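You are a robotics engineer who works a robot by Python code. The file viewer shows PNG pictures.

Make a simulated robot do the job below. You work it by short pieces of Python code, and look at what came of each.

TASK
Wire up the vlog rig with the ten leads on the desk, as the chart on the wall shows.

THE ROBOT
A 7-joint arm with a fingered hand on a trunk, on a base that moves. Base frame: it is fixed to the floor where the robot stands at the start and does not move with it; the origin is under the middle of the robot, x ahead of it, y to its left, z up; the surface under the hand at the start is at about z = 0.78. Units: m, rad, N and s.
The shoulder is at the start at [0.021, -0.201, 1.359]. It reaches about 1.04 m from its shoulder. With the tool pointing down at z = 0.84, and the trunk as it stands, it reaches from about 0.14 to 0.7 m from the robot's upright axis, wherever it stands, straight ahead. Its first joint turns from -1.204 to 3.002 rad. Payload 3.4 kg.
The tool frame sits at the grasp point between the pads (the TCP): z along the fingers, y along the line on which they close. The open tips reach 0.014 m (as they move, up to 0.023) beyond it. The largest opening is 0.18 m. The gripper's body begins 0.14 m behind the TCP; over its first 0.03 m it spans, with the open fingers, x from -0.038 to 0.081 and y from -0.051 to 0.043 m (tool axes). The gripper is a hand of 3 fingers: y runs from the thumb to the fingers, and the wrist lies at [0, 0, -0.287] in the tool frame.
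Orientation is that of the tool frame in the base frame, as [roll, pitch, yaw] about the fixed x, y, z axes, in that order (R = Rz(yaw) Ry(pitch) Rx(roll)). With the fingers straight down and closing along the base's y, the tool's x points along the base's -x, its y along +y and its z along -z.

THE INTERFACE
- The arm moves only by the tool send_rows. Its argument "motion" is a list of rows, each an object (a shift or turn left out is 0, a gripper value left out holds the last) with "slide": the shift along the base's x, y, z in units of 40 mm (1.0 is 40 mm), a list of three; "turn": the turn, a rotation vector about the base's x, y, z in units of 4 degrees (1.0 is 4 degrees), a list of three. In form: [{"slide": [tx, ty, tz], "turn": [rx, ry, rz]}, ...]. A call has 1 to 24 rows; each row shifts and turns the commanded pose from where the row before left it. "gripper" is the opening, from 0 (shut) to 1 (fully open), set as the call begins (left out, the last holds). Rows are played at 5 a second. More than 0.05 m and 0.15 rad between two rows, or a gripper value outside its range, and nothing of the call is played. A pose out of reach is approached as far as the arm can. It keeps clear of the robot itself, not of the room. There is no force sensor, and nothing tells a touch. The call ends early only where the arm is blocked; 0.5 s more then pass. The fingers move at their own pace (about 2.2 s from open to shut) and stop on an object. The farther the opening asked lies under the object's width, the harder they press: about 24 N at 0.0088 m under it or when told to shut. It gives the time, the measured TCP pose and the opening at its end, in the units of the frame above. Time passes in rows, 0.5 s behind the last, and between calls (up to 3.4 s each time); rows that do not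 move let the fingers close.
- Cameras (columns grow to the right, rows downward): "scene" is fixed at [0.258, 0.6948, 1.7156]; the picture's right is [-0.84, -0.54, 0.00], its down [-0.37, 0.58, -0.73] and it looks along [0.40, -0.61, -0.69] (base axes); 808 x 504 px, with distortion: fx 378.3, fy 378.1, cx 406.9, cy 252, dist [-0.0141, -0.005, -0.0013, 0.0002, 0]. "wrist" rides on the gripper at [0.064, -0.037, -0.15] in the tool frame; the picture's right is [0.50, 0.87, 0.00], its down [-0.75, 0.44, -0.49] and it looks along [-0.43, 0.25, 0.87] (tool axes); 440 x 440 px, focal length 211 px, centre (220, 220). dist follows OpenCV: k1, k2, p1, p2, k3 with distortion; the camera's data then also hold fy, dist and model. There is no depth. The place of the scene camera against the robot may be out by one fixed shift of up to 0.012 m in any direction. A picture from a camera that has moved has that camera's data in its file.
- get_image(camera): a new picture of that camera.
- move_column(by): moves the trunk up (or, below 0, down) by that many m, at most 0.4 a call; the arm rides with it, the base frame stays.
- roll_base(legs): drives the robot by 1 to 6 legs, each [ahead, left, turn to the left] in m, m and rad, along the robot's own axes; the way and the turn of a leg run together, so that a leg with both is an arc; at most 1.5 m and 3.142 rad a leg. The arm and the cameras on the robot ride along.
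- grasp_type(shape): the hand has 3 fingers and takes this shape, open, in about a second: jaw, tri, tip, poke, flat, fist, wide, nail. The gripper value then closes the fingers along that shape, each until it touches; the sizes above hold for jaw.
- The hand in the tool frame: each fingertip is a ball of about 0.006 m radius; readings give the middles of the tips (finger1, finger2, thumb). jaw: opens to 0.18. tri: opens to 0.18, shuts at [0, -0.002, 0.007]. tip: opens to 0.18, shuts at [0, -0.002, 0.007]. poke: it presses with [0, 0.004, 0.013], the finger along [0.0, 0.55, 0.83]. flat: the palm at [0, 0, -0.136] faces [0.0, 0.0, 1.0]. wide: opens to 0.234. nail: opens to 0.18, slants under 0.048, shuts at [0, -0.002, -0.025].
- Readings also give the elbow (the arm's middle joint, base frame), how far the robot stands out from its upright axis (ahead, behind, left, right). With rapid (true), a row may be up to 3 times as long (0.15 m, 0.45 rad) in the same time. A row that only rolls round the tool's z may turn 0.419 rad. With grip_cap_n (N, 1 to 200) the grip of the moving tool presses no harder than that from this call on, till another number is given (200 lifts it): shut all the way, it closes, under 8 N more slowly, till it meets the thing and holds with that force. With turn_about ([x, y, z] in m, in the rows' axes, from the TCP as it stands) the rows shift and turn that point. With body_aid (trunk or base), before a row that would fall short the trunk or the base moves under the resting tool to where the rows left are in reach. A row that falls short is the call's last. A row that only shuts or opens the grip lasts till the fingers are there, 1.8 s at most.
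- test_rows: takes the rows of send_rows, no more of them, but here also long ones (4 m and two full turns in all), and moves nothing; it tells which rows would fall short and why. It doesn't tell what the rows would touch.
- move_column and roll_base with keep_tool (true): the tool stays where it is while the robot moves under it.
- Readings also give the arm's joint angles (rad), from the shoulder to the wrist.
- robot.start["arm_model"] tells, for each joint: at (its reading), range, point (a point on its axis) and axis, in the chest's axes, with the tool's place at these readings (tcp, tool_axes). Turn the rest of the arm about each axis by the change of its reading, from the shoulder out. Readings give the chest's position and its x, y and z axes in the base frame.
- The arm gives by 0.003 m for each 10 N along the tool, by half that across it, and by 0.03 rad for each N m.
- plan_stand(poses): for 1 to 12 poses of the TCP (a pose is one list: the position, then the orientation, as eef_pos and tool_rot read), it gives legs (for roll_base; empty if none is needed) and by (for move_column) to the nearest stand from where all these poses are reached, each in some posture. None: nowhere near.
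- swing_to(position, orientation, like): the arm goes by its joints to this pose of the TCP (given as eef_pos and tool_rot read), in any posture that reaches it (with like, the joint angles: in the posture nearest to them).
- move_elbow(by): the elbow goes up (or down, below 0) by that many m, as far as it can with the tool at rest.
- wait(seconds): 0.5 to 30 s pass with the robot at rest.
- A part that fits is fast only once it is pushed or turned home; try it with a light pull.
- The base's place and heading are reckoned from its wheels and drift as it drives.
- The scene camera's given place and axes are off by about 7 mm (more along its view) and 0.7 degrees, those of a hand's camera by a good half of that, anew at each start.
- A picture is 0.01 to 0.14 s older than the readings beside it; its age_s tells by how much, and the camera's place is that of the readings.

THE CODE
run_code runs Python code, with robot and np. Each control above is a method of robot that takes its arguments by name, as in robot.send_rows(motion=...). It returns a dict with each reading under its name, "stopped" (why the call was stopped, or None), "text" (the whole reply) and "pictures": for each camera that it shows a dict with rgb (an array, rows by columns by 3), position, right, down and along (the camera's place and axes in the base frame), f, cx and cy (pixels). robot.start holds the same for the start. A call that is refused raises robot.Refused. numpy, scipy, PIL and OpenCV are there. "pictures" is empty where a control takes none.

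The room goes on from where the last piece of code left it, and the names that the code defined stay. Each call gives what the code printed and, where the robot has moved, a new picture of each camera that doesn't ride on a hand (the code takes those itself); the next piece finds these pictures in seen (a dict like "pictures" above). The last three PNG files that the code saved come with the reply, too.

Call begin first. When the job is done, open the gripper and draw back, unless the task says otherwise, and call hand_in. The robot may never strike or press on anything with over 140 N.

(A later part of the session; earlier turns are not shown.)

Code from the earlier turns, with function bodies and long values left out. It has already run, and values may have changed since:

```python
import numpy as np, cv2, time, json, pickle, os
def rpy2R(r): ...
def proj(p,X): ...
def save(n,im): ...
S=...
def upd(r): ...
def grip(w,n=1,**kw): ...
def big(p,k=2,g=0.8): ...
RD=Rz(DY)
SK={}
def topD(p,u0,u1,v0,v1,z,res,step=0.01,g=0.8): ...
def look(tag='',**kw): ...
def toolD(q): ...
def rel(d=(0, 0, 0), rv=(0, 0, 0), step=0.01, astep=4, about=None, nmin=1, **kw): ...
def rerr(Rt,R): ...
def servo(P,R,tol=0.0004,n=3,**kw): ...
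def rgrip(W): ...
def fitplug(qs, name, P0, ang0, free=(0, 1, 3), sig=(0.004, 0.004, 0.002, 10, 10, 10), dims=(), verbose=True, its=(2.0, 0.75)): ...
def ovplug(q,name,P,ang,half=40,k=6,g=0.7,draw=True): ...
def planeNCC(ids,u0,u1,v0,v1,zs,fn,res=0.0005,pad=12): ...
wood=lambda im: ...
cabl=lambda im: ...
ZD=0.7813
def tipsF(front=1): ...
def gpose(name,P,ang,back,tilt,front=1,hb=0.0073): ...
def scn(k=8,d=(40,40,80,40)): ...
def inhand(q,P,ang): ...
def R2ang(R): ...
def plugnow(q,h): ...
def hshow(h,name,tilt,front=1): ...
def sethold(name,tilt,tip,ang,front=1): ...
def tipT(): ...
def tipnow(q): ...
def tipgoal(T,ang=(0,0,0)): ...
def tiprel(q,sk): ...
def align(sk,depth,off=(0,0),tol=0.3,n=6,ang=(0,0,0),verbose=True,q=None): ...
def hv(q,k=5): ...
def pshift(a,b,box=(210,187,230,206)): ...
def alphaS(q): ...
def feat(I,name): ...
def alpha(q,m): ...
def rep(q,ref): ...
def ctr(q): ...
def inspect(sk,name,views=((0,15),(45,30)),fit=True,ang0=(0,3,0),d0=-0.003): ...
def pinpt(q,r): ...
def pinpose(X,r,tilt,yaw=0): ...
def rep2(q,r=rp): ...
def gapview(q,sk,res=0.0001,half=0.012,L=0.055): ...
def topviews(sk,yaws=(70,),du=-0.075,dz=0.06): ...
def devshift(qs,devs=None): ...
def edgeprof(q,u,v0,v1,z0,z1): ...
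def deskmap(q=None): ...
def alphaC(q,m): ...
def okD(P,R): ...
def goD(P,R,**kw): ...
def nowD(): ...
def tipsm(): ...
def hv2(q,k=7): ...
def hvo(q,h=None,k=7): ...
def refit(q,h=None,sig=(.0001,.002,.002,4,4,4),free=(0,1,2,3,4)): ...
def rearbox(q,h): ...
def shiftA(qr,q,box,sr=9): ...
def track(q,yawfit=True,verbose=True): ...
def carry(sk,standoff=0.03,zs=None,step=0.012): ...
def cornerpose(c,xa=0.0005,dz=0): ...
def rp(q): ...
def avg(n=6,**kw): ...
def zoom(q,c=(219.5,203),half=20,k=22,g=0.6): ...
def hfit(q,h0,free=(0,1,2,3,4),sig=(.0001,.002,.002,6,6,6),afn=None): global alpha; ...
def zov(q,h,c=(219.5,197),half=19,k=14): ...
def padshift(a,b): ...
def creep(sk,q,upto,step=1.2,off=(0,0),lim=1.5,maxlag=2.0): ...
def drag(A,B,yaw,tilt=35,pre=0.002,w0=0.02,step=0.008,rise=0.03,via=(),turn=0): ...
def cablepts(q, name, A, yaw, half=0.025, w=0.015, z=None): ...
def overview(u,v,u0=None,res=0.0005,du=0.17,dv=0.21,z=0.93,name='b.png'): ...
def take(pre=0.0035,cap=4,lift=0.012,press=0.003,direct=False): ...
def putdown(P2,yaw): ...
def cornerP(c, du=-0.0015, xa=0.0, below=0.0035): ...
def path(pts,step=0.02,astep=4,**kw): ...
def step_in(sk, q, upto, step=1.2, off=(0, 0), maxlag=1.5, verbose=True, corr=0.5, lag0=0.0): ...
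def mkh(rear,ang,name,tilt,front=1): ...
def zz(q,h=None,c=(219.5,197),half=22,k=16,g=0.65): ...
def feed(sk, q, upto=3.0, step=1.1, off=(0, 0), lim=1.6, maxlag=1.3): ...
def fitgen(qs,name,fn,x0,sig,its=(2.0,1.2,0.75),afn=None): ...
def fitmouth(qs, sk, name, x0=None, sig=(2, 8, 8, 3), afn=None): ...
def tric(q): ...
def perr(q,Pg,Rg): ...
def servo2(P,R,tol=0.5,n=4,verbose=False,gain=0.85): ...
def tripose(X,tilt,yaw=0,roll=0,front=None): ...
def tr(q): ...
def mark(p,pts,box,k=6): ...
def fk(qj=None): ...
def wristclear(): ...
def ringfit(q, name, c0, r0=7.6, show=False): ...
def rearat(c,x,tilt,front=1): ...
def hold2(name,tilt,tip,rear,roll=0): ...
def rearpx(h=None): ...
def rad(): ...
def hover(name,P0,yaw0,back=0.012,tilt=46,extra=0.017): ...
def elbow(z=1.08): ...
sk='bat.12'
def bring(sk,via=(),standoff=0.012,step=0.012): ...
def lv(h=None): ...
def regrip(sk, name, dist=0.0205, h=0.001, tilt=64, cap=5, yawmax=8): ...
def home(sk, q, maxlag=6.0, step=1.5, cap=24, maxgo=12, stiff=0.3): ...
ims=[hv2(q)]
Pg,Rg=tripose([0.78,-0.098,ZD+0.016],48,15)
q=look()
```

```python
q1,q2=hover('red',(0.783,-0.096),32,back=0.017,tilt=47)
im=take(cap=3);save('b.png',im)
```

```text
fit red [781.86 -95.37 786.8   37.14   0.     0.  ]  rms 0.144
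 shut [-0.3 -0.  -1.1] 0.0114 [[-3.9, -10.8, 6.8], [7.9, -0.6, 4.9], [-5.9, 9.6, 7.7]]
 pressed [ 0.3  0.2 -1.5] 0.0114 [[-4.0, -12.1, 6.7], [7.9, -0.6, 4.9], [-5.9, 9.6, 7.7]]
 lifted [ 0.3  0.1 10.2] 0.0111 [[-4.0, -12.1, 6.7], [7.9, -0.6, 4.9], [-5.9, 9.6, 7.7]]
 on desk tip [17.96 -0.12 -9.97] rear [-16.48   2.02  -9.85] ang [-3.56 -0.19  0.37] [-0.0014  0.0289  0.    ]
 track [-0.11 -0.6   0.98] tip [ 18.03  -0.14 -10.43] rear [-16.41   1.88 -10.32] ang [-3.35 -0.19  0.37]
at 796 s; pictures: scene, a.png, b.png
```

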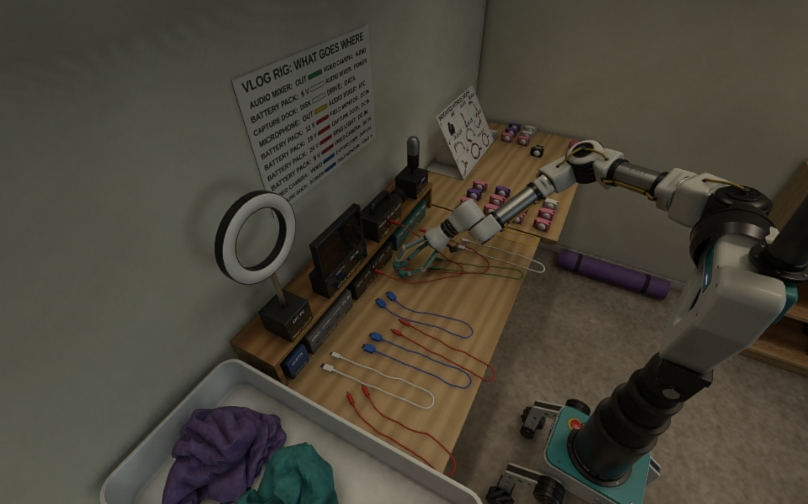

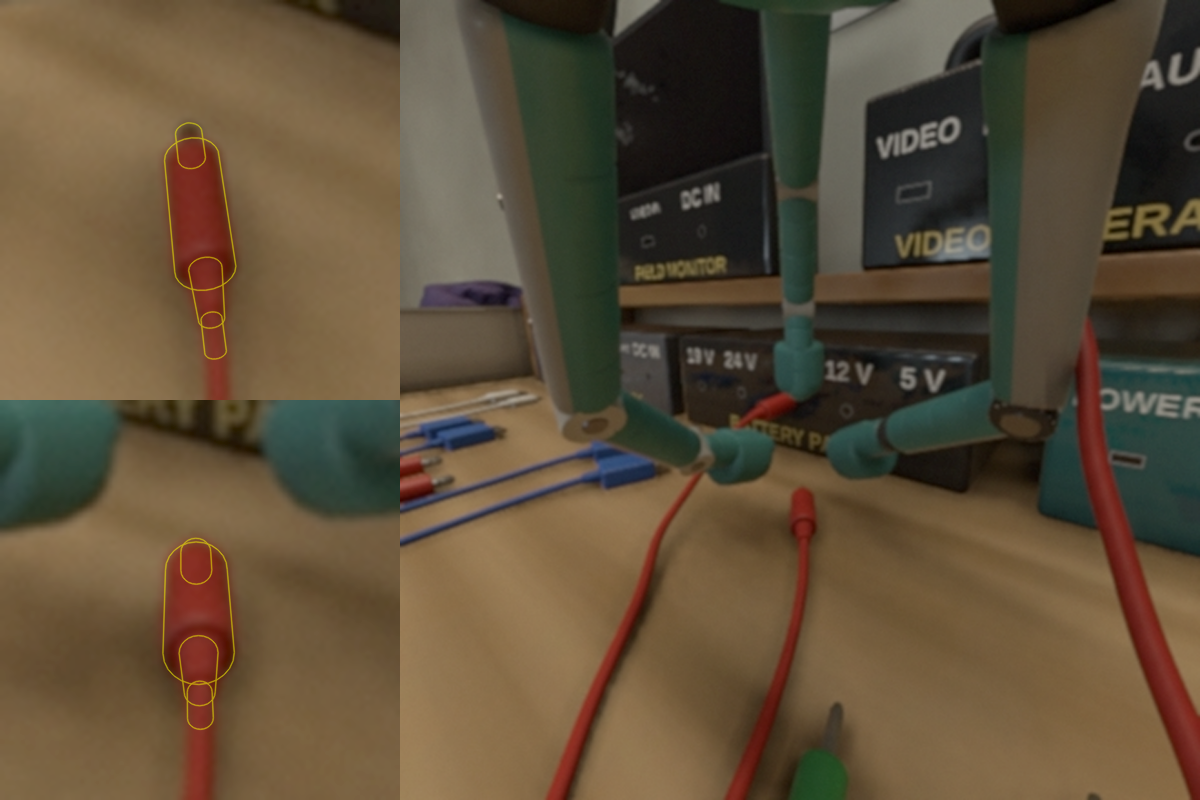

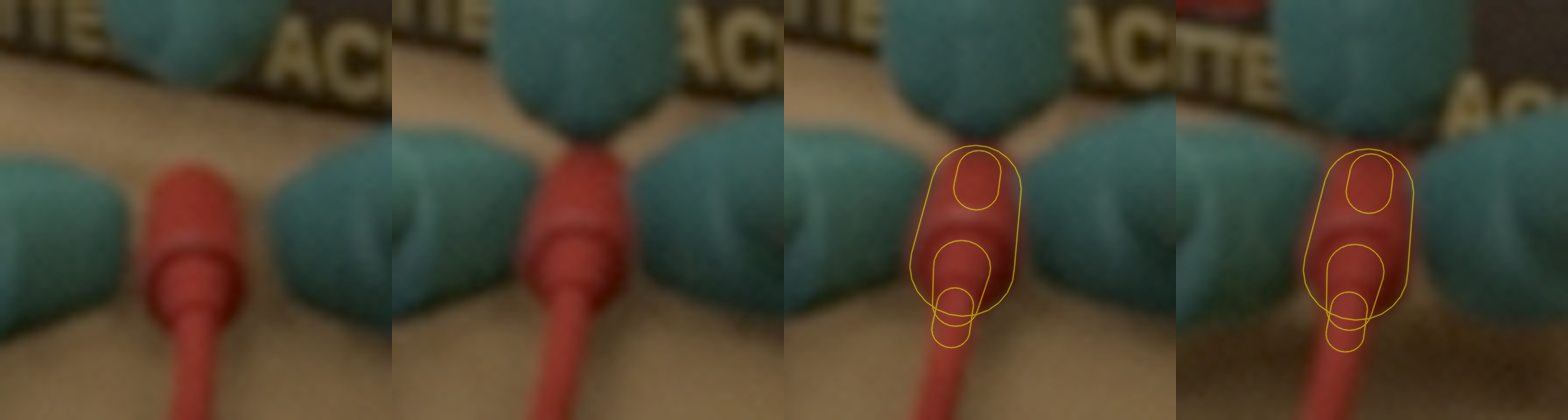

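```python
P,a=putdown((0.772,-0.088),8);print(P,a)
q1,q2=hover('red',P[:2],a[0]+5,back=0.0078,tilt=47)
im=take(cap=3);save('b.png',im)
```

```text
[ 0.7808 -0.087   0.7915] [4.5533 0.0738 0.3393]
fit red [779.67 -85.66 786.8   22.59   0.     0.  ]  rms 0.139
 shut [-1.2 -0.5 -1.2] 0.011 [[-5.1, -10.6, 6.9], [7.0, 0.9, 6.3], [-5.4, 9.9, 7.8]]
 pressed [-1.  -0.7 -1.3] 0.0111 [[-5.1, -10.6, 6.9], [7.4, -0.9, 6.5], [-5.4, 9.9, 7.8]]
 lifted [-0.3 -0.3 11.3] 0.0121 [[-4.6, -11.1, 7.5], [6.8, 0.2, 4.9], [-5.4, 9.9, 7.8]]
 on desk tip [ 28.48  -0.21 -10.19] rear [ -6.02   0.07 -10.15] ang [-0.47 -0.06  0.02] [0.2106 0.3306 0.    ]
 track [-0.48  0.57  0.92] tip [28.46 -0.72 -9.72] rear [-6.03 -0.11 -9.68] ang [-1.02 -0.06  0.02]
at 811 s; pictures: scene, a.png, b.png
```

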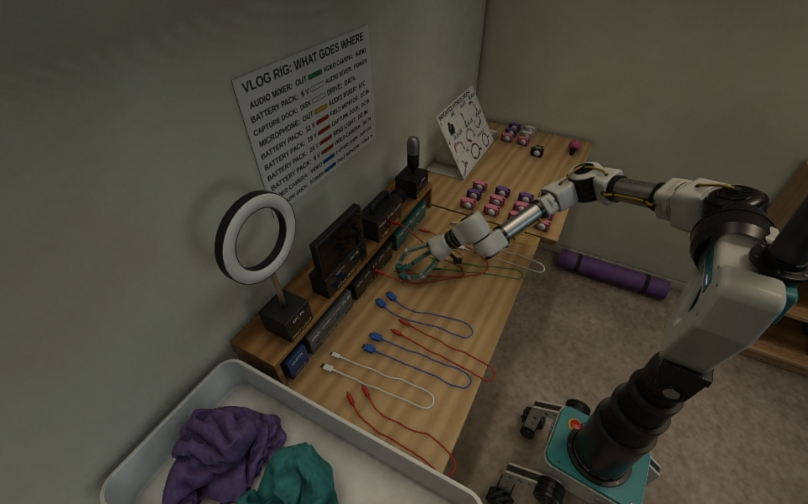

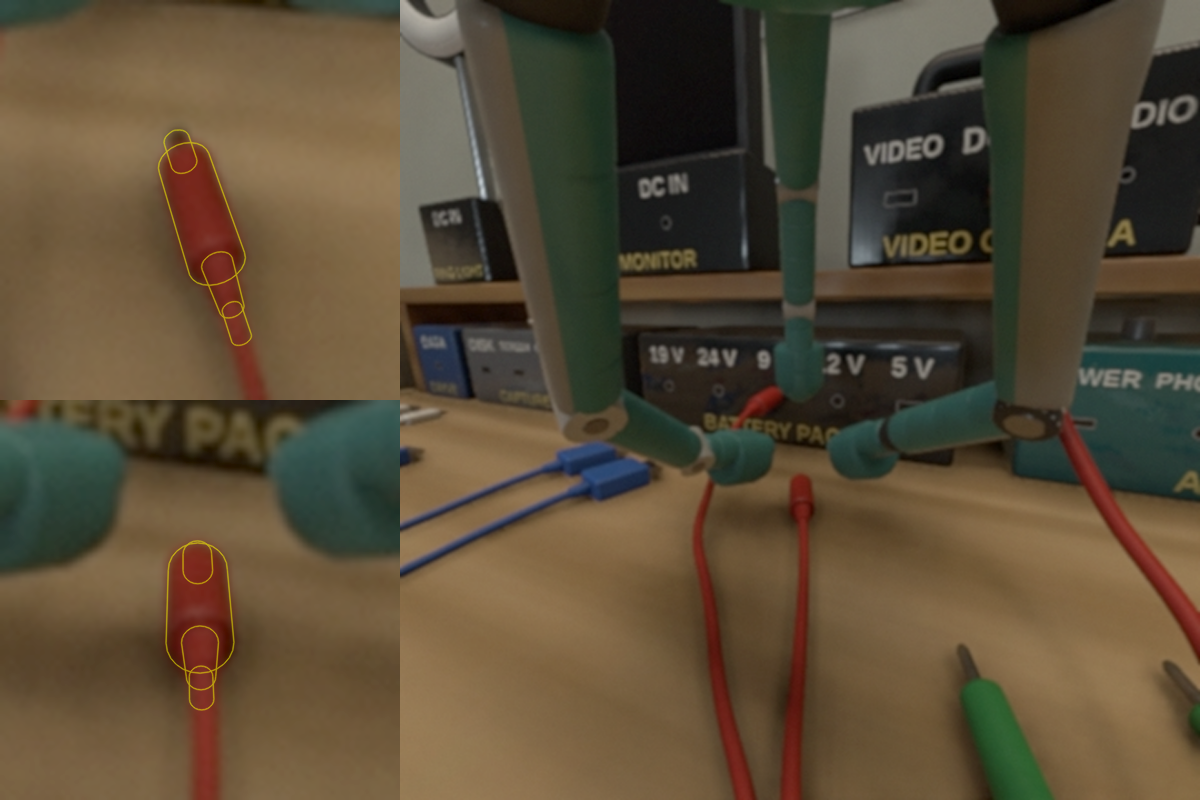

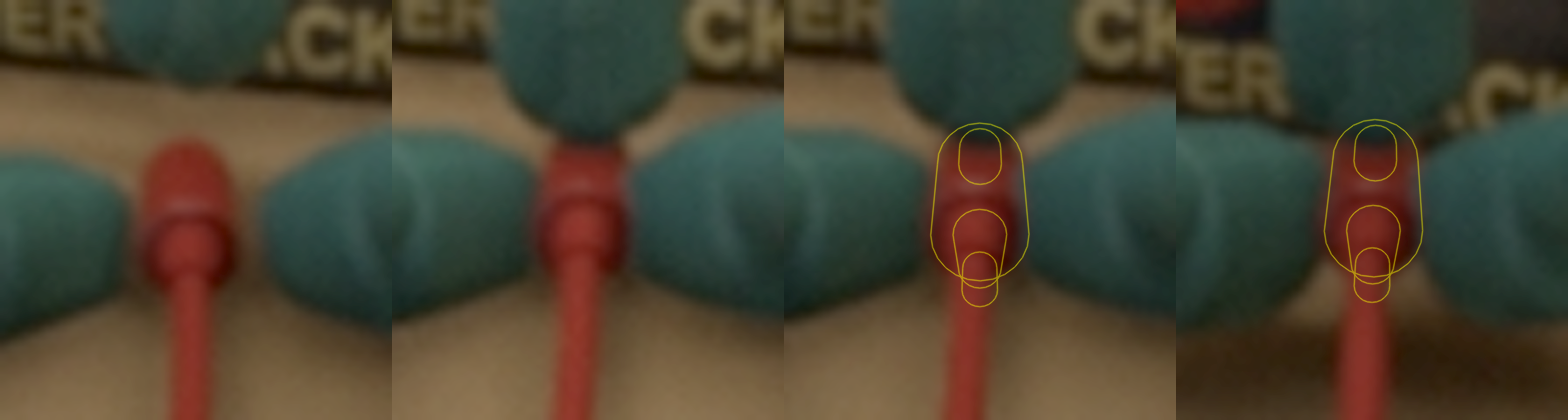

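```python
hold2('red',47,(28.4,-0.5,-10.8),(-6.0,0,-9.7));ql=S.tq[3];hl=S.h
P,R=nowD()
qv=bring(sk,via=[(P+[0,0,0.01],R)])
print(shiftA(ql,qv,rearbox(ql,hl),7))
save('a.png',np.hstack([zz(S.tq[2],S.ref[1],k=12),zz(qv,k=12),zz(qv,S.h,k=12)]))
```

```text
at [array([-11.91,   1.82,   0.16]), array([-0.31, -0.09, -0.09])] [[-4.6, -11.1, 7.5], [6.8, 0.2, 4.9], [-5.4, 9.9, 7.8]] 0.0121
[-0.713  -0.382   0.9413]
at 813 s; pictures: scene, a.png
```

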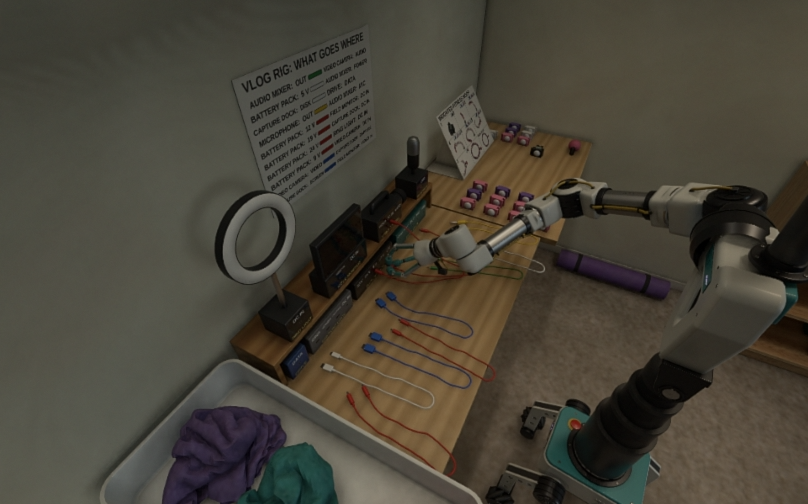

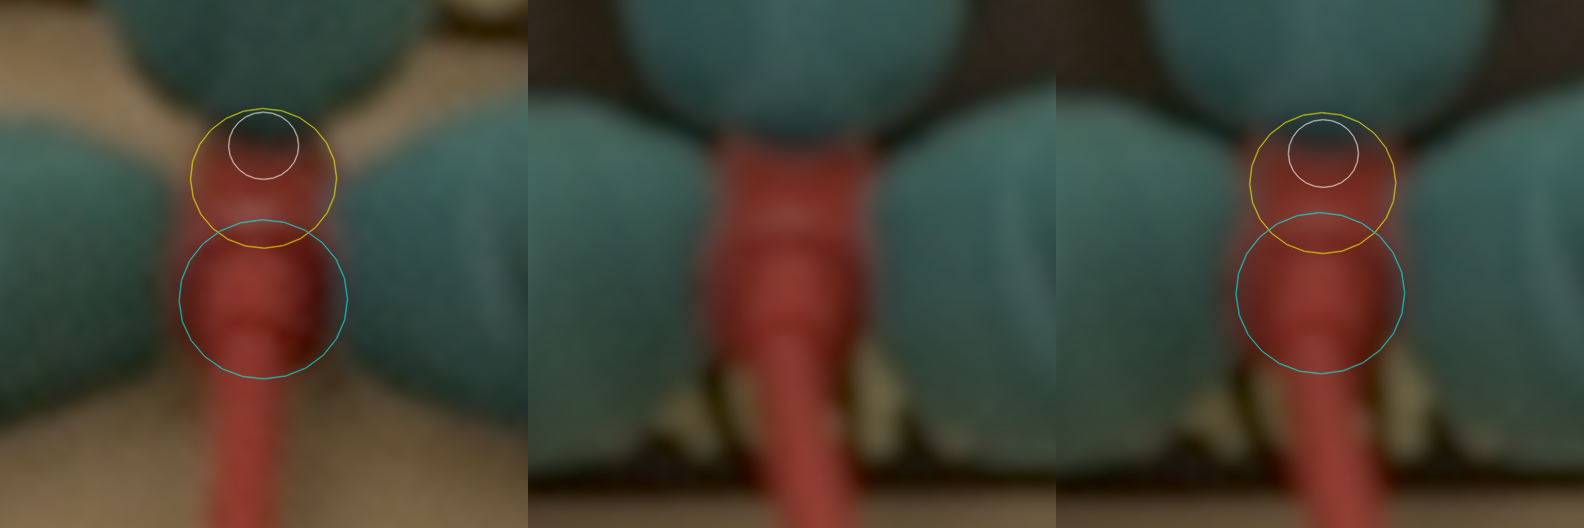

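```python
hold2('red',47,(28.4,-0.7,-10.0),(-6.0,-0.4,-9.9))
q=align(sk,-2.5,tol=0.45,n=3,q=qv)
q=feed(sk,q,4.0,lim=2.0,maxlag=1.6)
save('a.png',np.hstack([zz(S.fq[0],k=10),zz(S.fq[-3],k=10),zz(q,k=10)]));print(tipsF())
```

```text
al 0 [-11.93   1.62   0.96] [ 0.03  1.57 -0.1 ] 15
  al 1 [-2.23 -0.08 -0.09] [ 0.09  0.03 -0.06] 16
   fd [-1.57 -1.02 -0.55] lag 0.44 shift [-0.06  0.1   0.99] 0.012 15
   fd [-1.23 -0.89 -0.23] lag 1.21 shift [-0.28 -0.23  0.97] 0.0121 16
   fd [ 0.16 -0.58  0.29] lag 0.92 shift [-0.23 -0.54  0.97] 0.0121 16
   fd [ 1.17 -0.11  0.15] lag 1.01 shift [-0.31 -0.92  0.97] 0.0123 15
   fd [ 1.68  0.22 -0.  ] lag 1.60 shift [-0.28 -1.2   0.98] 0.0123 15
   fd [ 1.85  0.39 -0.15] lag 2.52 shift [-0.23 -1.28  0.98] 0.0123 15
   stop
[[-4.6, -11.1, 7.5], [5.7, -0.6, 4.9], [-6.0, 10.0, 7.5]]
at 817 s; pictures: scene, a.png
```

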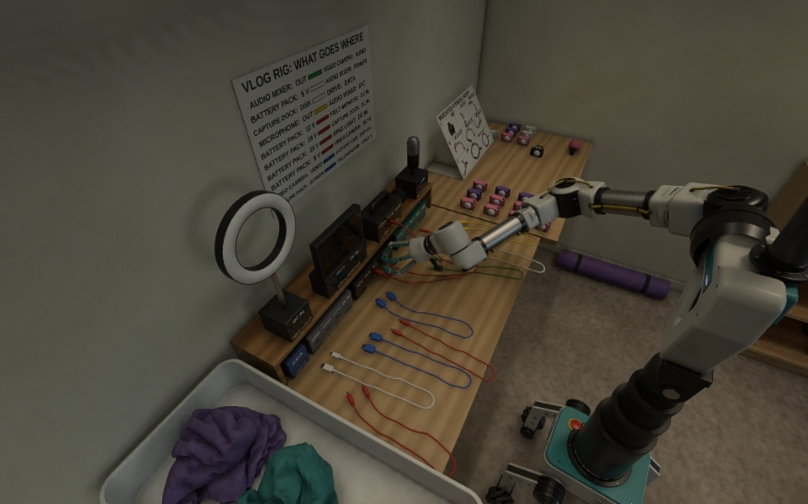

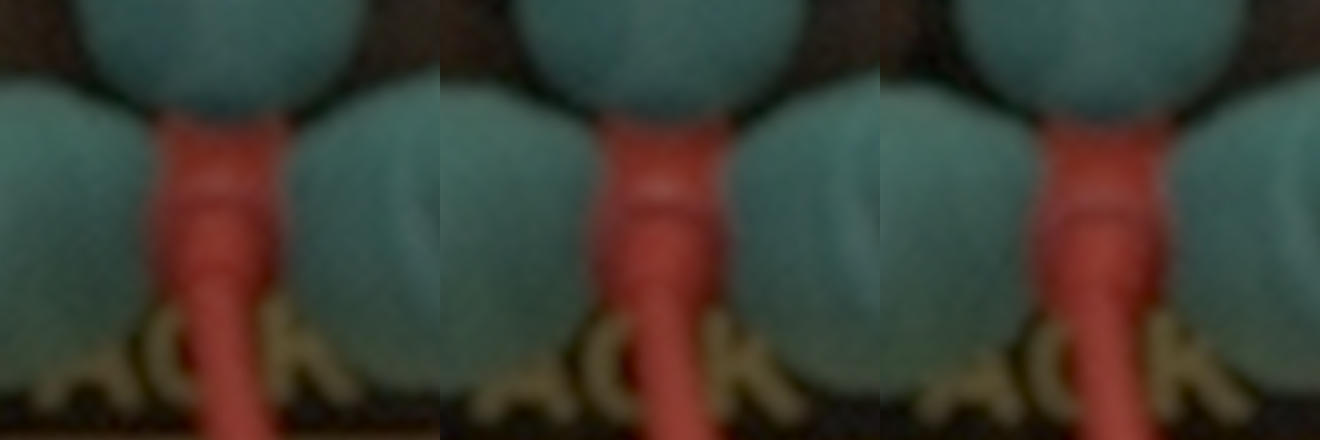

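```python
src='''
def probe(sk,off,upto=2.0,start=-2.6,lim=0.7,maxlag=1.3,step=0.9,verbose=False):
    q=look();T,a=tiprel(q,sk)
    if T[0]>start+0.5: rel([(start-T[0]-max(getattr(S,'lag',0),0))/1000,0,0])
    S.lag=0;q=align(sk,start,off=off,tol=0.4,n=3,verbose=False)
    ref=q;box=rearbox(q,S.h);T,a=tiprel(q,sk);cmd=T[0];S.fq=[q];hit=False
    while T[0]<upto-0.3:
        s=min(step,max(upto-T[0],0.6));c=(np.array(off)-T[1:])*0.5
        rel(np.r_[s,np.clip(c,-0.4,0.4)]/1000);cmd+=s;q=look();T,a=tiprel(q,sk);sh=shiftA(ref,q,box,5);S.fq.append(q)
        if verbose: print('   pb',T.round(2),'lag %.2f'%(cmd-T[0]),'shift',sh.round(2))
        if cmd-T[0]>maxlag+0.6 or not np.linalg.norm(sh[:2])<lim: hit=True;break
    S.lag=cmd-T[0];print(' probe',off,'HIT' if hit else 'free',T.round(2),'lag %.2f'%S.lag,'shift',sh.round(2))
    return q,hit
'''
open('lib11.py','a').write(src);exec(src)
q0=S.fq[0]
for off in ((0,2.2),(0,-2.2)):
    q,hit=probe(sk,off,upto=1.8,verbose=True);print(shiftA(q0,S.fq[0],rearbox(q0,S.h),5))
    if not hit: break
save('a.png',np.hstack([zz(q0,k=10),zz(S.fq[0],k=10),zz(q,k=10)]))
```

```text
pb [-1.44  0.08  1.67] lag -0.34 shift [-0.71 -0.55  0.97]
 probe (0, 2.2) HIT [-1.44  0.08  1.67] lag -0.34 shift [-0.71 -0.55  0.97]
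[ 0.6104 -0.8204  0.9533]
   pb [-2.26 -0.31 -2.01] lag 0.14 shift [-0.36 -0.    0.98]
   pb [-0.86 -0.03 -2.4 ] lag -0.36 shift [-0.37 -0.09  0.97]
   pb [-0.85 -0.02 -2.27] lag 0.53 shift [-0.41 -0.04  0.97]
   pb [-0.22  0.39 -3.02] lag 0.80 shift [-0.43 -0.64  0.95]
 probe (0, -2.2) HIT [-0.22  0.39 -3.02] lag 0.80 shift [-0.43 -0.64  0.95]
[-0.2163 -0.7054  0.9726]
at 823 s; pictures: scene, a.png
```

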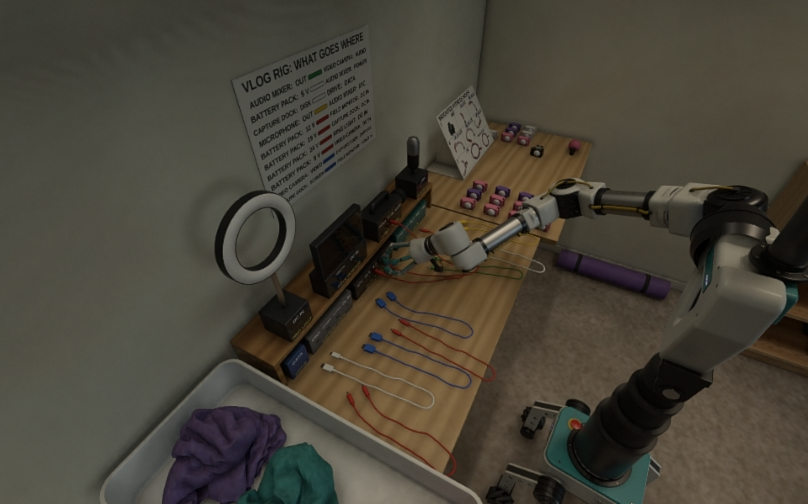

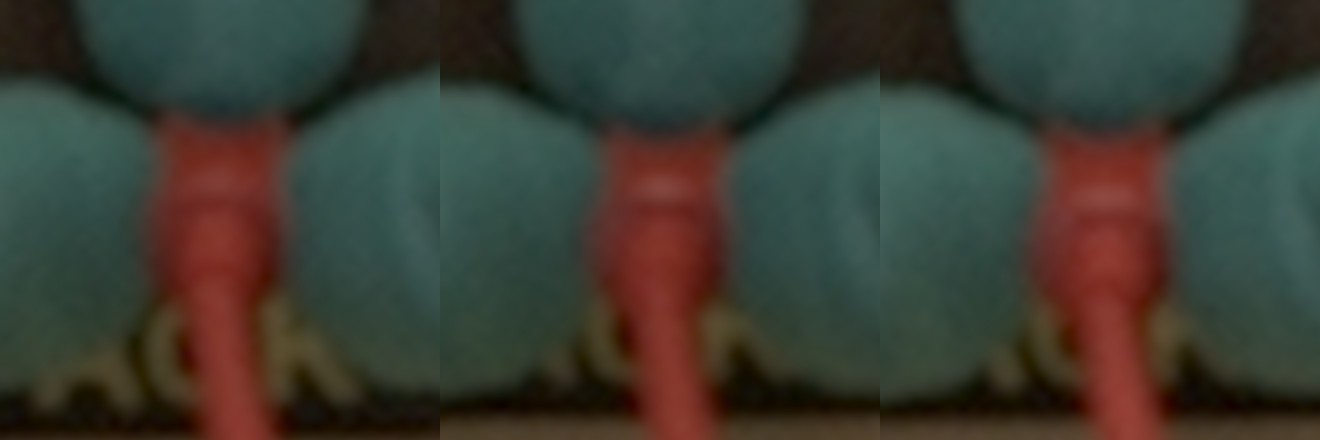

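```python
q,hit=probe(sk,(0,-1.4),upto=2.5,lim=1.5,maxlag=0.9,verbose=True);print(shiftA(q0,S.fq[0],rearbox(q0,S.h),5))
save('a.png',np.hstack([zz(q0,k=10),zz(S.fq[0],k=10),zz(q,k=10)]))
```

```text
pb [-1.24  0.42 -1.27] lag -0.39 shift [-0.07 -0.02  0.99]
   pb [-0.41 -0.3  -1.44] lag -0.33 shift [-0.05 -0.44  0.98]
   pb [ 0.54  0.05 -0.75] lag -0.37 shift [-0.25 -1.54  0.95]
 probe (0, -1.4) HIT [ 0.54  0.05 -0.75] lag -0.37 shift [-0.25 -1.54  0.95]
[-0.1122 -0.4998  0.9719]
at 827 s; pictures: scene, a.png
```

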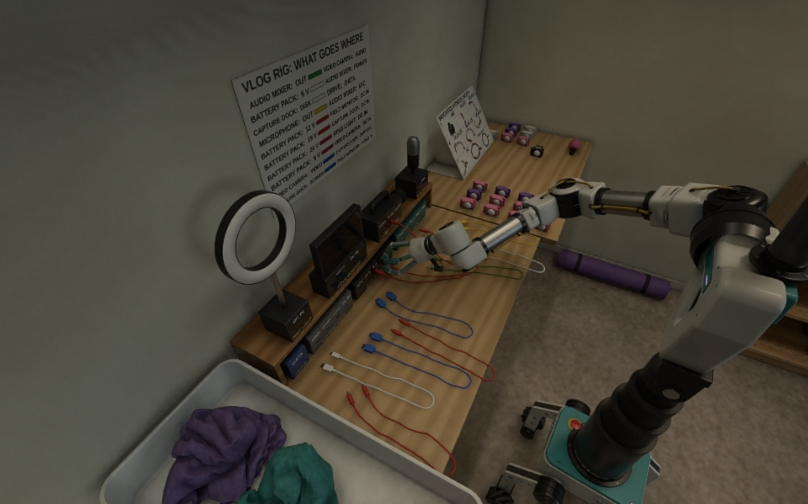

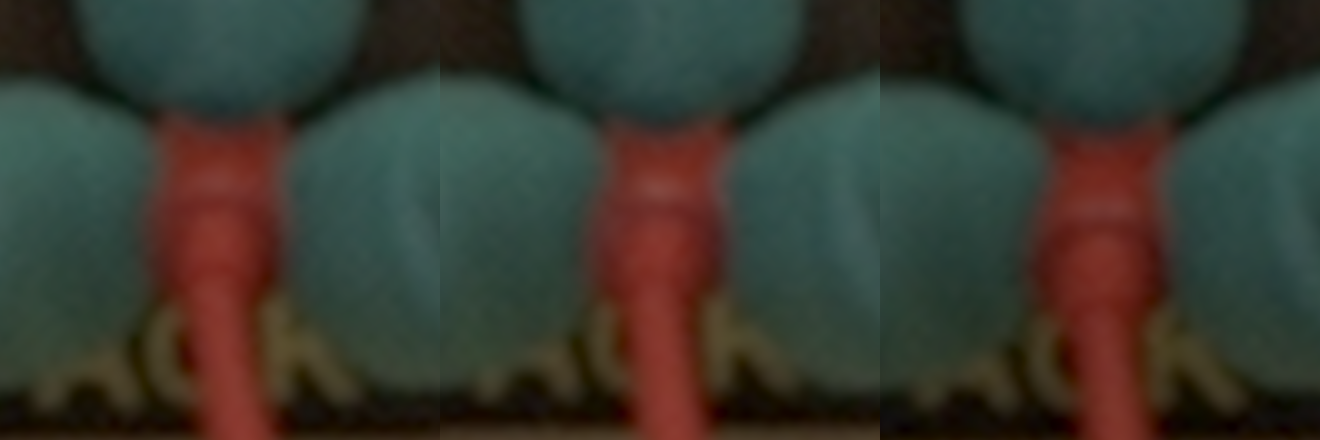

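```python
rel([-0.006,0,0]);qv=avg(10);print(tiprel(qv,sk),tipsF(),qv['n'],qv['rms'])
im=np.ascontiguousarray(big(qv,2))
for k in ('bat.12','bat.24','bat.19','bat.5','cam.VIDEO','mix.POWER','mon.DC'):
    uv=(proj(qv,RD@SK[k])+0.5)*2;cv2.circle(im,tuple(uv.round().astype(int).tolist()),2,(0,255,0),-1)
save('a.png',np.hstack([im[::-1,::-1],zz(qv,S.h,k=20)]))
```

```text
(array([-4.8984, -0.8953, -0.9589]), array([ 0.0472,  0.0308, -0.123 ])) [[-4.3, -10.5, 6.9], [6.5, 0.5, 5.9], [-6.1, 10.2, 7.2]] 15 0.1449342924134433
at 828 s; pictures: scene, a.png
```

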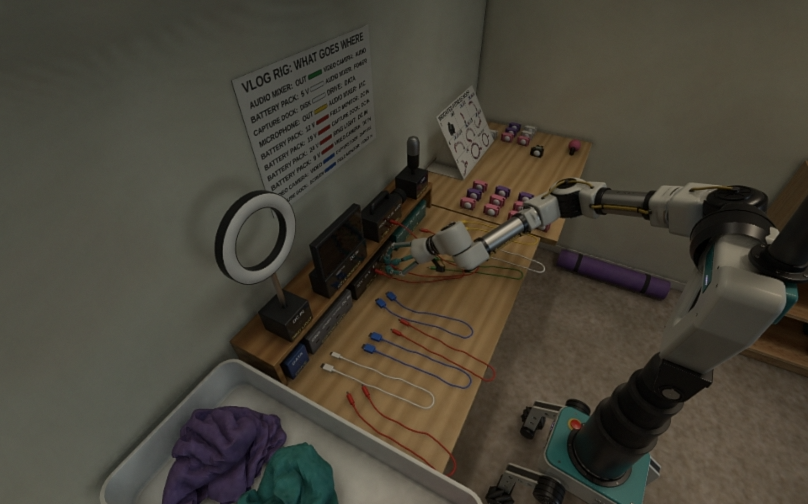

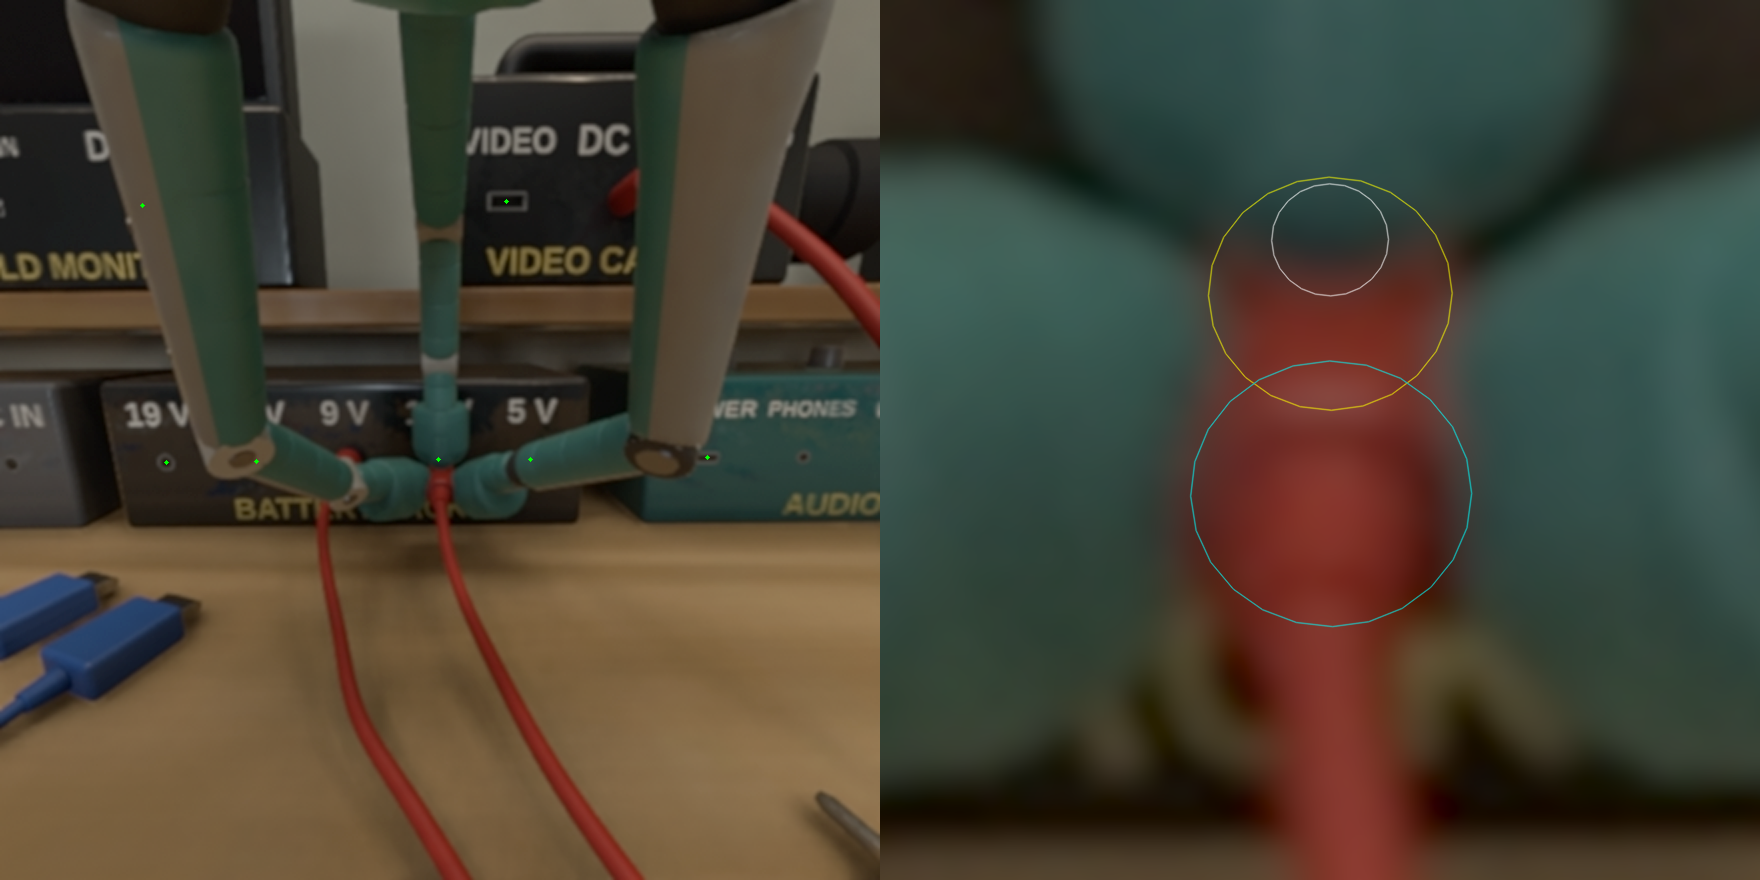

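```python
S.lag=0
for off in ((1.9,-1.2),(-1.9,-1.2),(0,2.6),(0,-4.2)):
    q,hit=probe(sk,off,upto=2.0,lim=1.1,maxlag=0.9,verbose=True);print('   state',shiftA(q0,S.fq[0],rearbox(q0,S.h),6).round(2))
    if not hit: break
save('a.png',np.hstack([zz(q0,k=10),zz(S.fq[0],k=10),zz(q,k=10)]))
```

```text
pb [-1.26  1.35 -1.32] lag -0.98 shift [-0.13 -0.03  0.98]
   pb [-0.89  1.28 -0.96] lag -0.45 shift [-0.02 -0.03  0.99]
   pb [-0.28  2.37 -1.07] lag -0.16 shift [-0.04 -0.69  0.95]
   pb [ 0.91  2.11 -0.56] lag -0.46 shift [-0.18 -1.19  0.96]
 probe (1.9, -1.2) HIT [ 0.91  2.11 -0.56] lag -0.46 shift [-0.18 -1.19  0.96]
   state [-0.14 -1.74  0.98]
   pb [-2.16 -2.32 -0.7 ] lag 0.70 shift [-0.06 -0.07  1.  ]
   pb [-0.91 -2.1  -1.19] lag 0.35 shift [-0.13 -0.06  0.99]
   pb [-0.68 -2.04 -1.06] lag 1.01 shift [-0.18 -0.15  0.99]
   pb [ 0.47 -1.85 -1.71] lag 0.77 shift [-1.07 -1.59  0.91]
 probe (-1.9, -1.2) HIT [ 0.47 -1.85 -1.71] lag 0.77 shift [-1.07 -1.59  0.91]
   state [ 0.19 -2.76  0.95]
   pb [-2.46 -0.16  2.4 ] lag 0.84 shift [-0.09 -0.04  1.  ]
   pb [-0.95  0.27  2.37] lag 0.23 shift [-0.04 -0.07  1.  ]
   pb [-0.47  0.28  2.46] lag 0.65 shift [-0.08  0.01  0.99]
   pb [ 0.72 -0.55  2.84] lag 0.36 shift [nan nan nan]
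 probe (0, 2.6) HIT [ 0.72 -0.55  2.84] lag 0.36 shift [nan nan nan]
   state [ 0.08 -3.47  0.95]
   pb [-3.26 -0.49 -3.43] lag 0.67 shift [ 0.12 -0.92  0.98]
   pb [-1.57 -0.39 -4.12] lag -0.12 shift [ 0.07 -0.8   0.98]
   pb [-1.42 -0.16 -3.88] lag 0.63 shift [ 0.06 -1.12  0.97]
 probe (0, -4.2) HIT [-1.42 -0.16 -3.88] lag 0.63 shift [ 0.06 -1.12  0.97]
   state [nan nan nan]
at 844 s; pictures: scene, a.png
```

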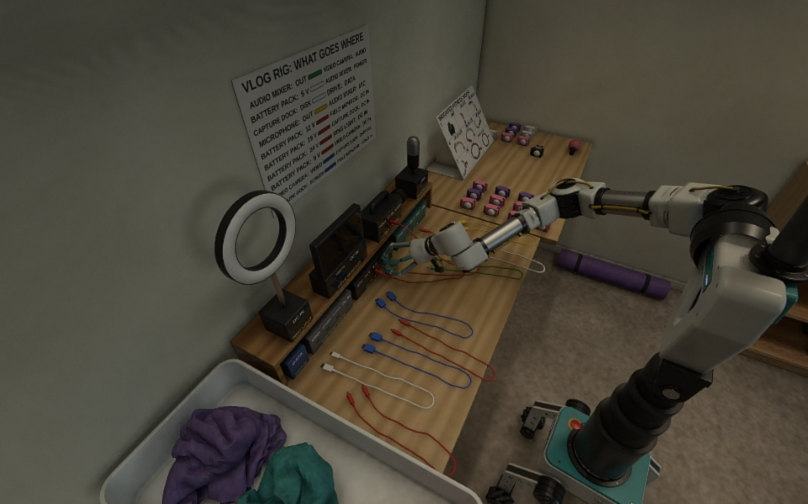

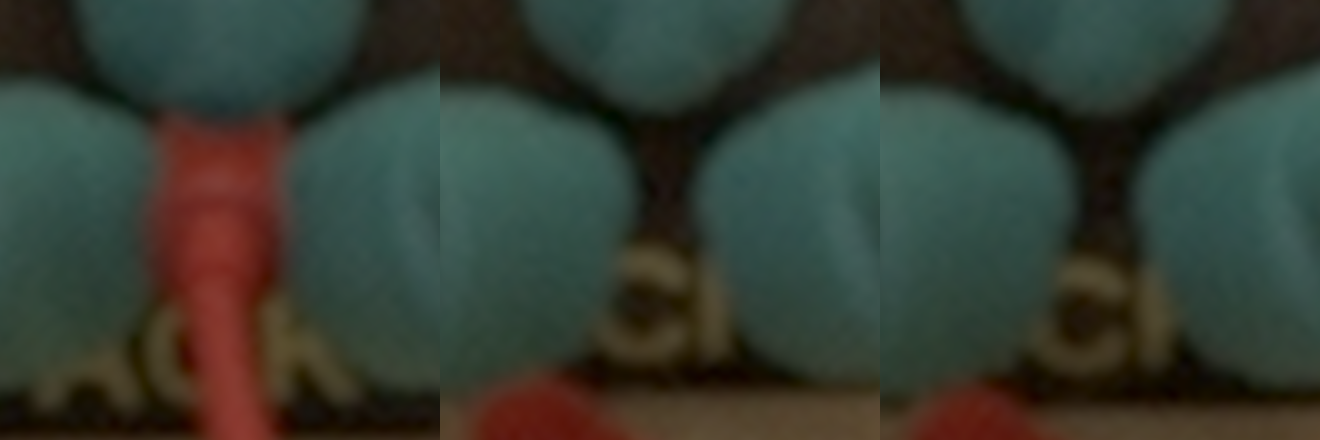

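```python
rel([-0.04,0,0.02],step=0.02);grip(0.028,n=2);q=look()
save('b.png',topD(q,0.72,0.85,-0.15,-0.02,ZD+0.005,0.00025,0.02))
```

```text
at 846 s; pictures: scene, b.png
```

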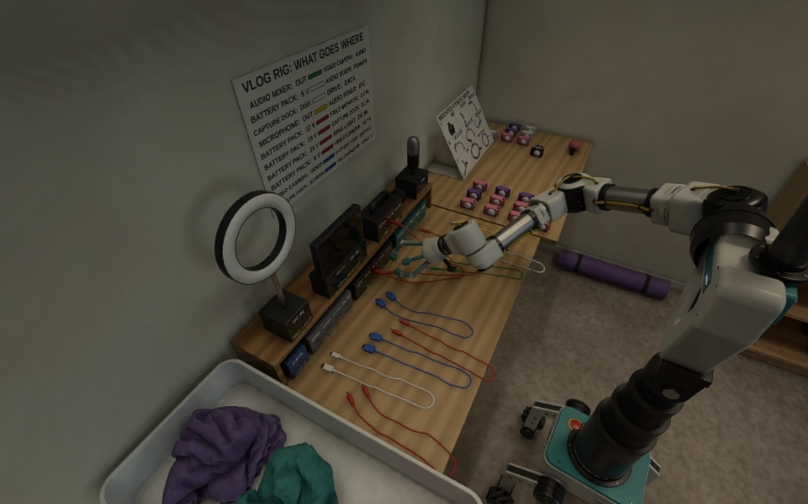

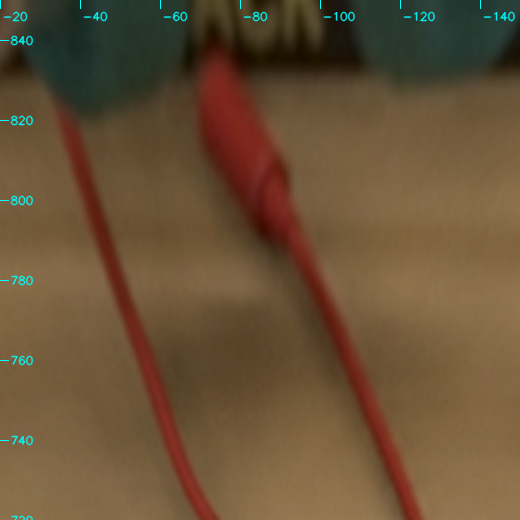

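```python
drag((0.765,-0.1045),(0.722,-0.112),18)
q=look();save('b.png',topD(q,0.70,0.85,-0.16,-0.02,ZD+0.005,0.00025,0.02))
```

```text
pressed [-0.9 -0.6  1.7] [[-2.4, -4.6, 7.6], [4.8, -2.1, 8.6], [-2.0, 2.2, 6.8]]
 end z 1.4
at 858 s; pictures: scene, b.png
```

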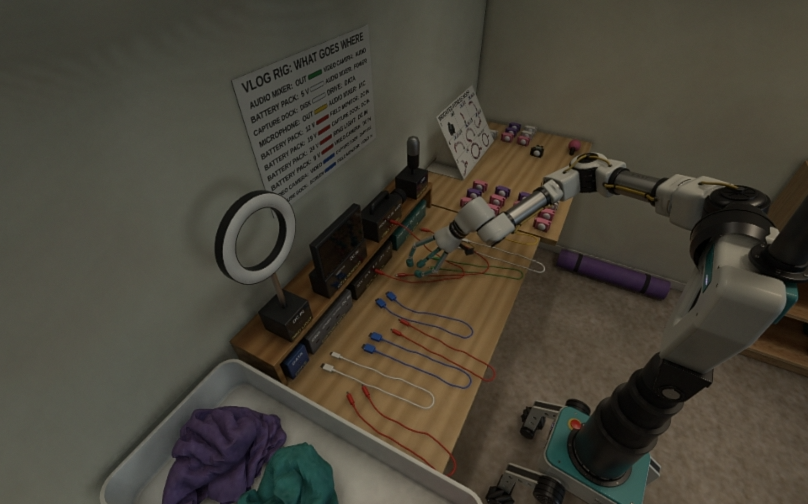

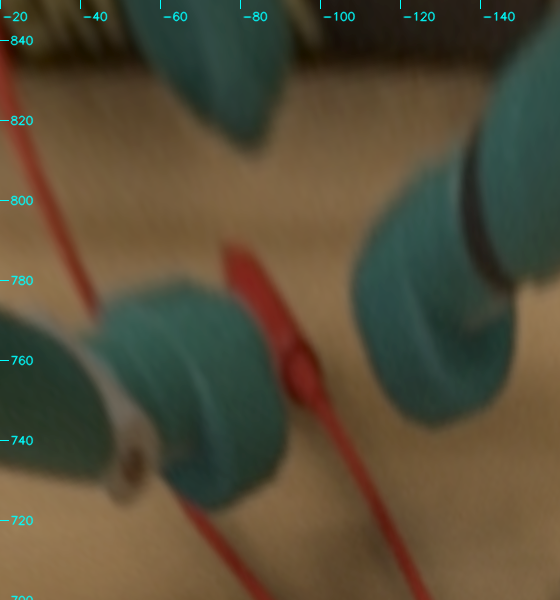

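```python
q1,q2=hover('red',(0.779,-0.083),26,back=0.0125,tilt=52)
P,a=S.plug;Pg,Rg=gpose('red',P,a,S.back,S.tilt);print('rg',rgrip(.011))
q=servo(Pg+[0,0,0.007],Rg,tol=0.0006,n=3);grip(0.0196,n=2,grip_cap_n=1)
q=servo(Pg+[0,0,0.002],Rg,tol=0.0005,n=2);rel([0,0,-0.0035]);qa=look();ims=[hv2(qa)];print(perr(qa,Pg,Rg),tipsF())
for w,cap in ((0.0135,1),(0.010,1),(0.006,1.5)):
    grip(w,n=4,grip_cap_n=cap);q=look();ims.append(hv2(q));print(w,cap,S.r['width'],tipsF(),perr(q,Pg,Rg)[0])
save('b.png',np.hstack(ims))
```

```text
fit red [777.59 -81.78 786.8   31.98   0.     0.  ]  rms 0.146
rg 0.013279445727482679
(array([-0.31, -0.22,  0.86]), array([-0.04,  0.06,  0.01])) [[-8.3, -13.4, 6.6], [16.6, 0.5, 7.0], [-8.2, 13.3, 6.9]]
0.0135 1 0.0154 [[-7.4, -12.0, 6.9], [12.9, 0.5, 6.7], [-7.2, 10.9, 7.0]] [-0.46  0.48 -0.54]
0.01 1 0.0154 [[-7.4, -12.0, 6.9], [12.9, 0.5, 6.7], [-7.2, 10.9, 7.0]] [-0.47  0.47 -0.58]
0.006 1.5 0.0158 [[-5.6, -12.3, 6.4], [11.9, -0.5, 6.0], [-7.2, 10.9, 7.0]] [-0.47  0.34 -0.72]
at 870 s; pictures: scene, a.png, b.png
```

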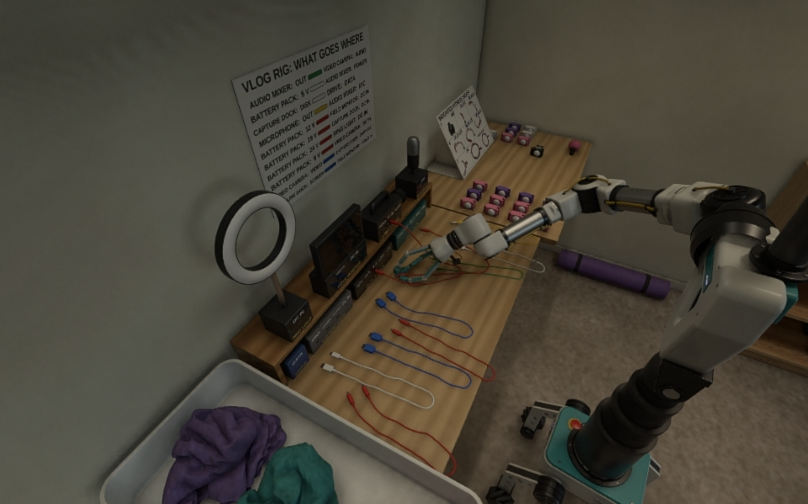

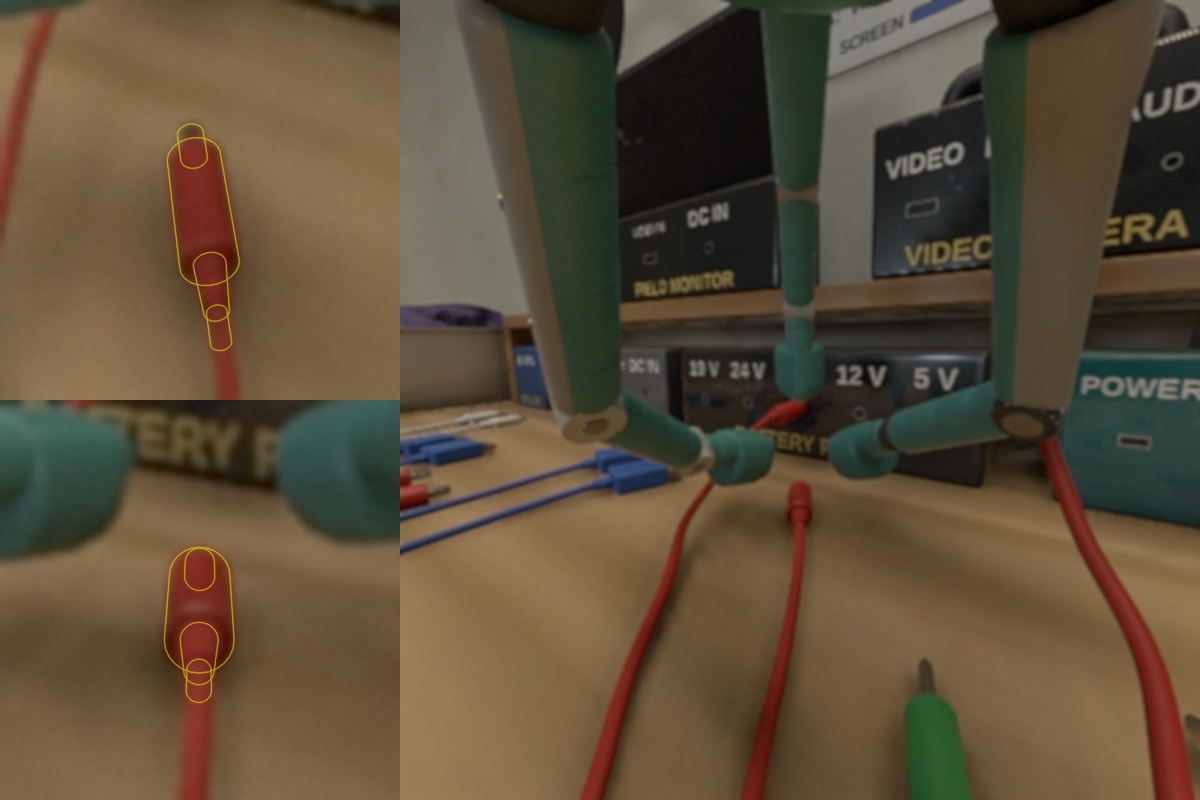

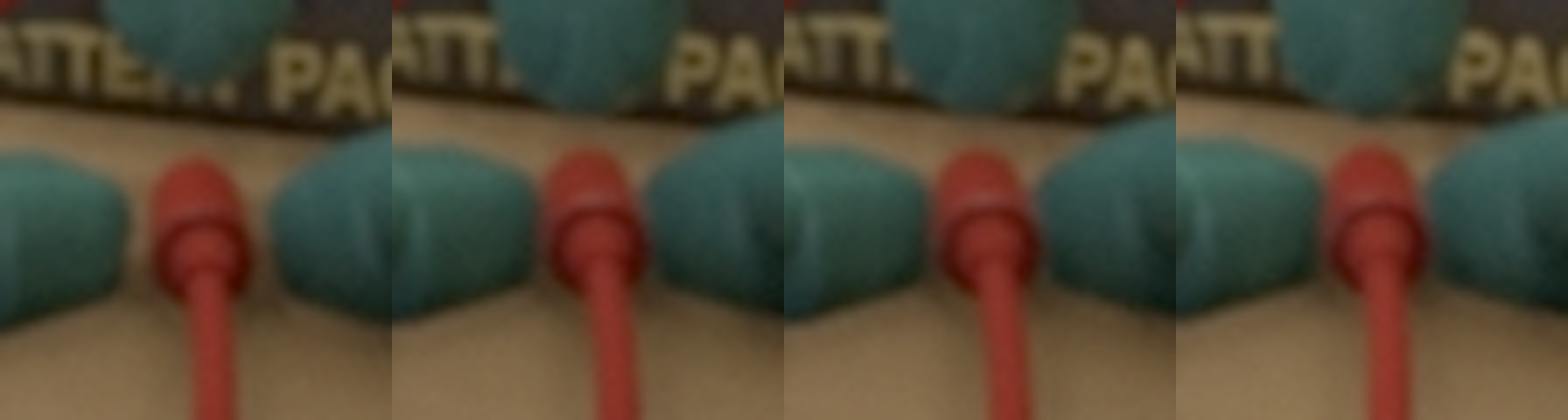

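```python
grip(0.006,n=4,grip_cap_n=2);qc=look();ims=[hv2(qc)];print(S.r['width'],tipsF(),perr(qc,Pg,Rg)[0])
Pb,ab=fitplug([qc],'red',P,a,sig=(.0003,.002,.002,3,3,3),its=(1.0,0.75),verbose=False);hb=inhand(qc,Pb,ab);print(hshow(hb,'red',52));S.h=hb
rel([0,0,0.014],step=0.005);qd=look();ims.append(hv2(qd));print(S.r['width'],tipsF())
upd(robot.wait(seconds=3));qe=look();ims.append(hv2(qe));print(S.r['width'],tipsF())
save('b.png',np.hstack(ims));save('a.png',np.hstack([zz(qc,hb,k=12),zz(qd,hb,k=12),zz(qe,hb,k=12)]))
```

```text
0.0121 [[-4.5, -10.9, 7.1], [9.9, -0.4, 5.6], [-5.9, 10.2, 7.2]] [-0.56  0.34 -0.77]
tip [ 25.97   0.18 -10.51] rear [ -8.53   0.34 -10.59] ang [-0.27  0.13 -0.06]
0.0116 [[-4.5, -10.9, 7.1], [8.4, 0.3, 6.2], [-5.9, 10.2, 7.2]]
0.0116 [[-4.5, -10.9, 7.1], [8.4, 0.3, 6.2], [-5.9, 10.2, 7.2]]
at 875 s; pictures: scene, b.png, a.png
```

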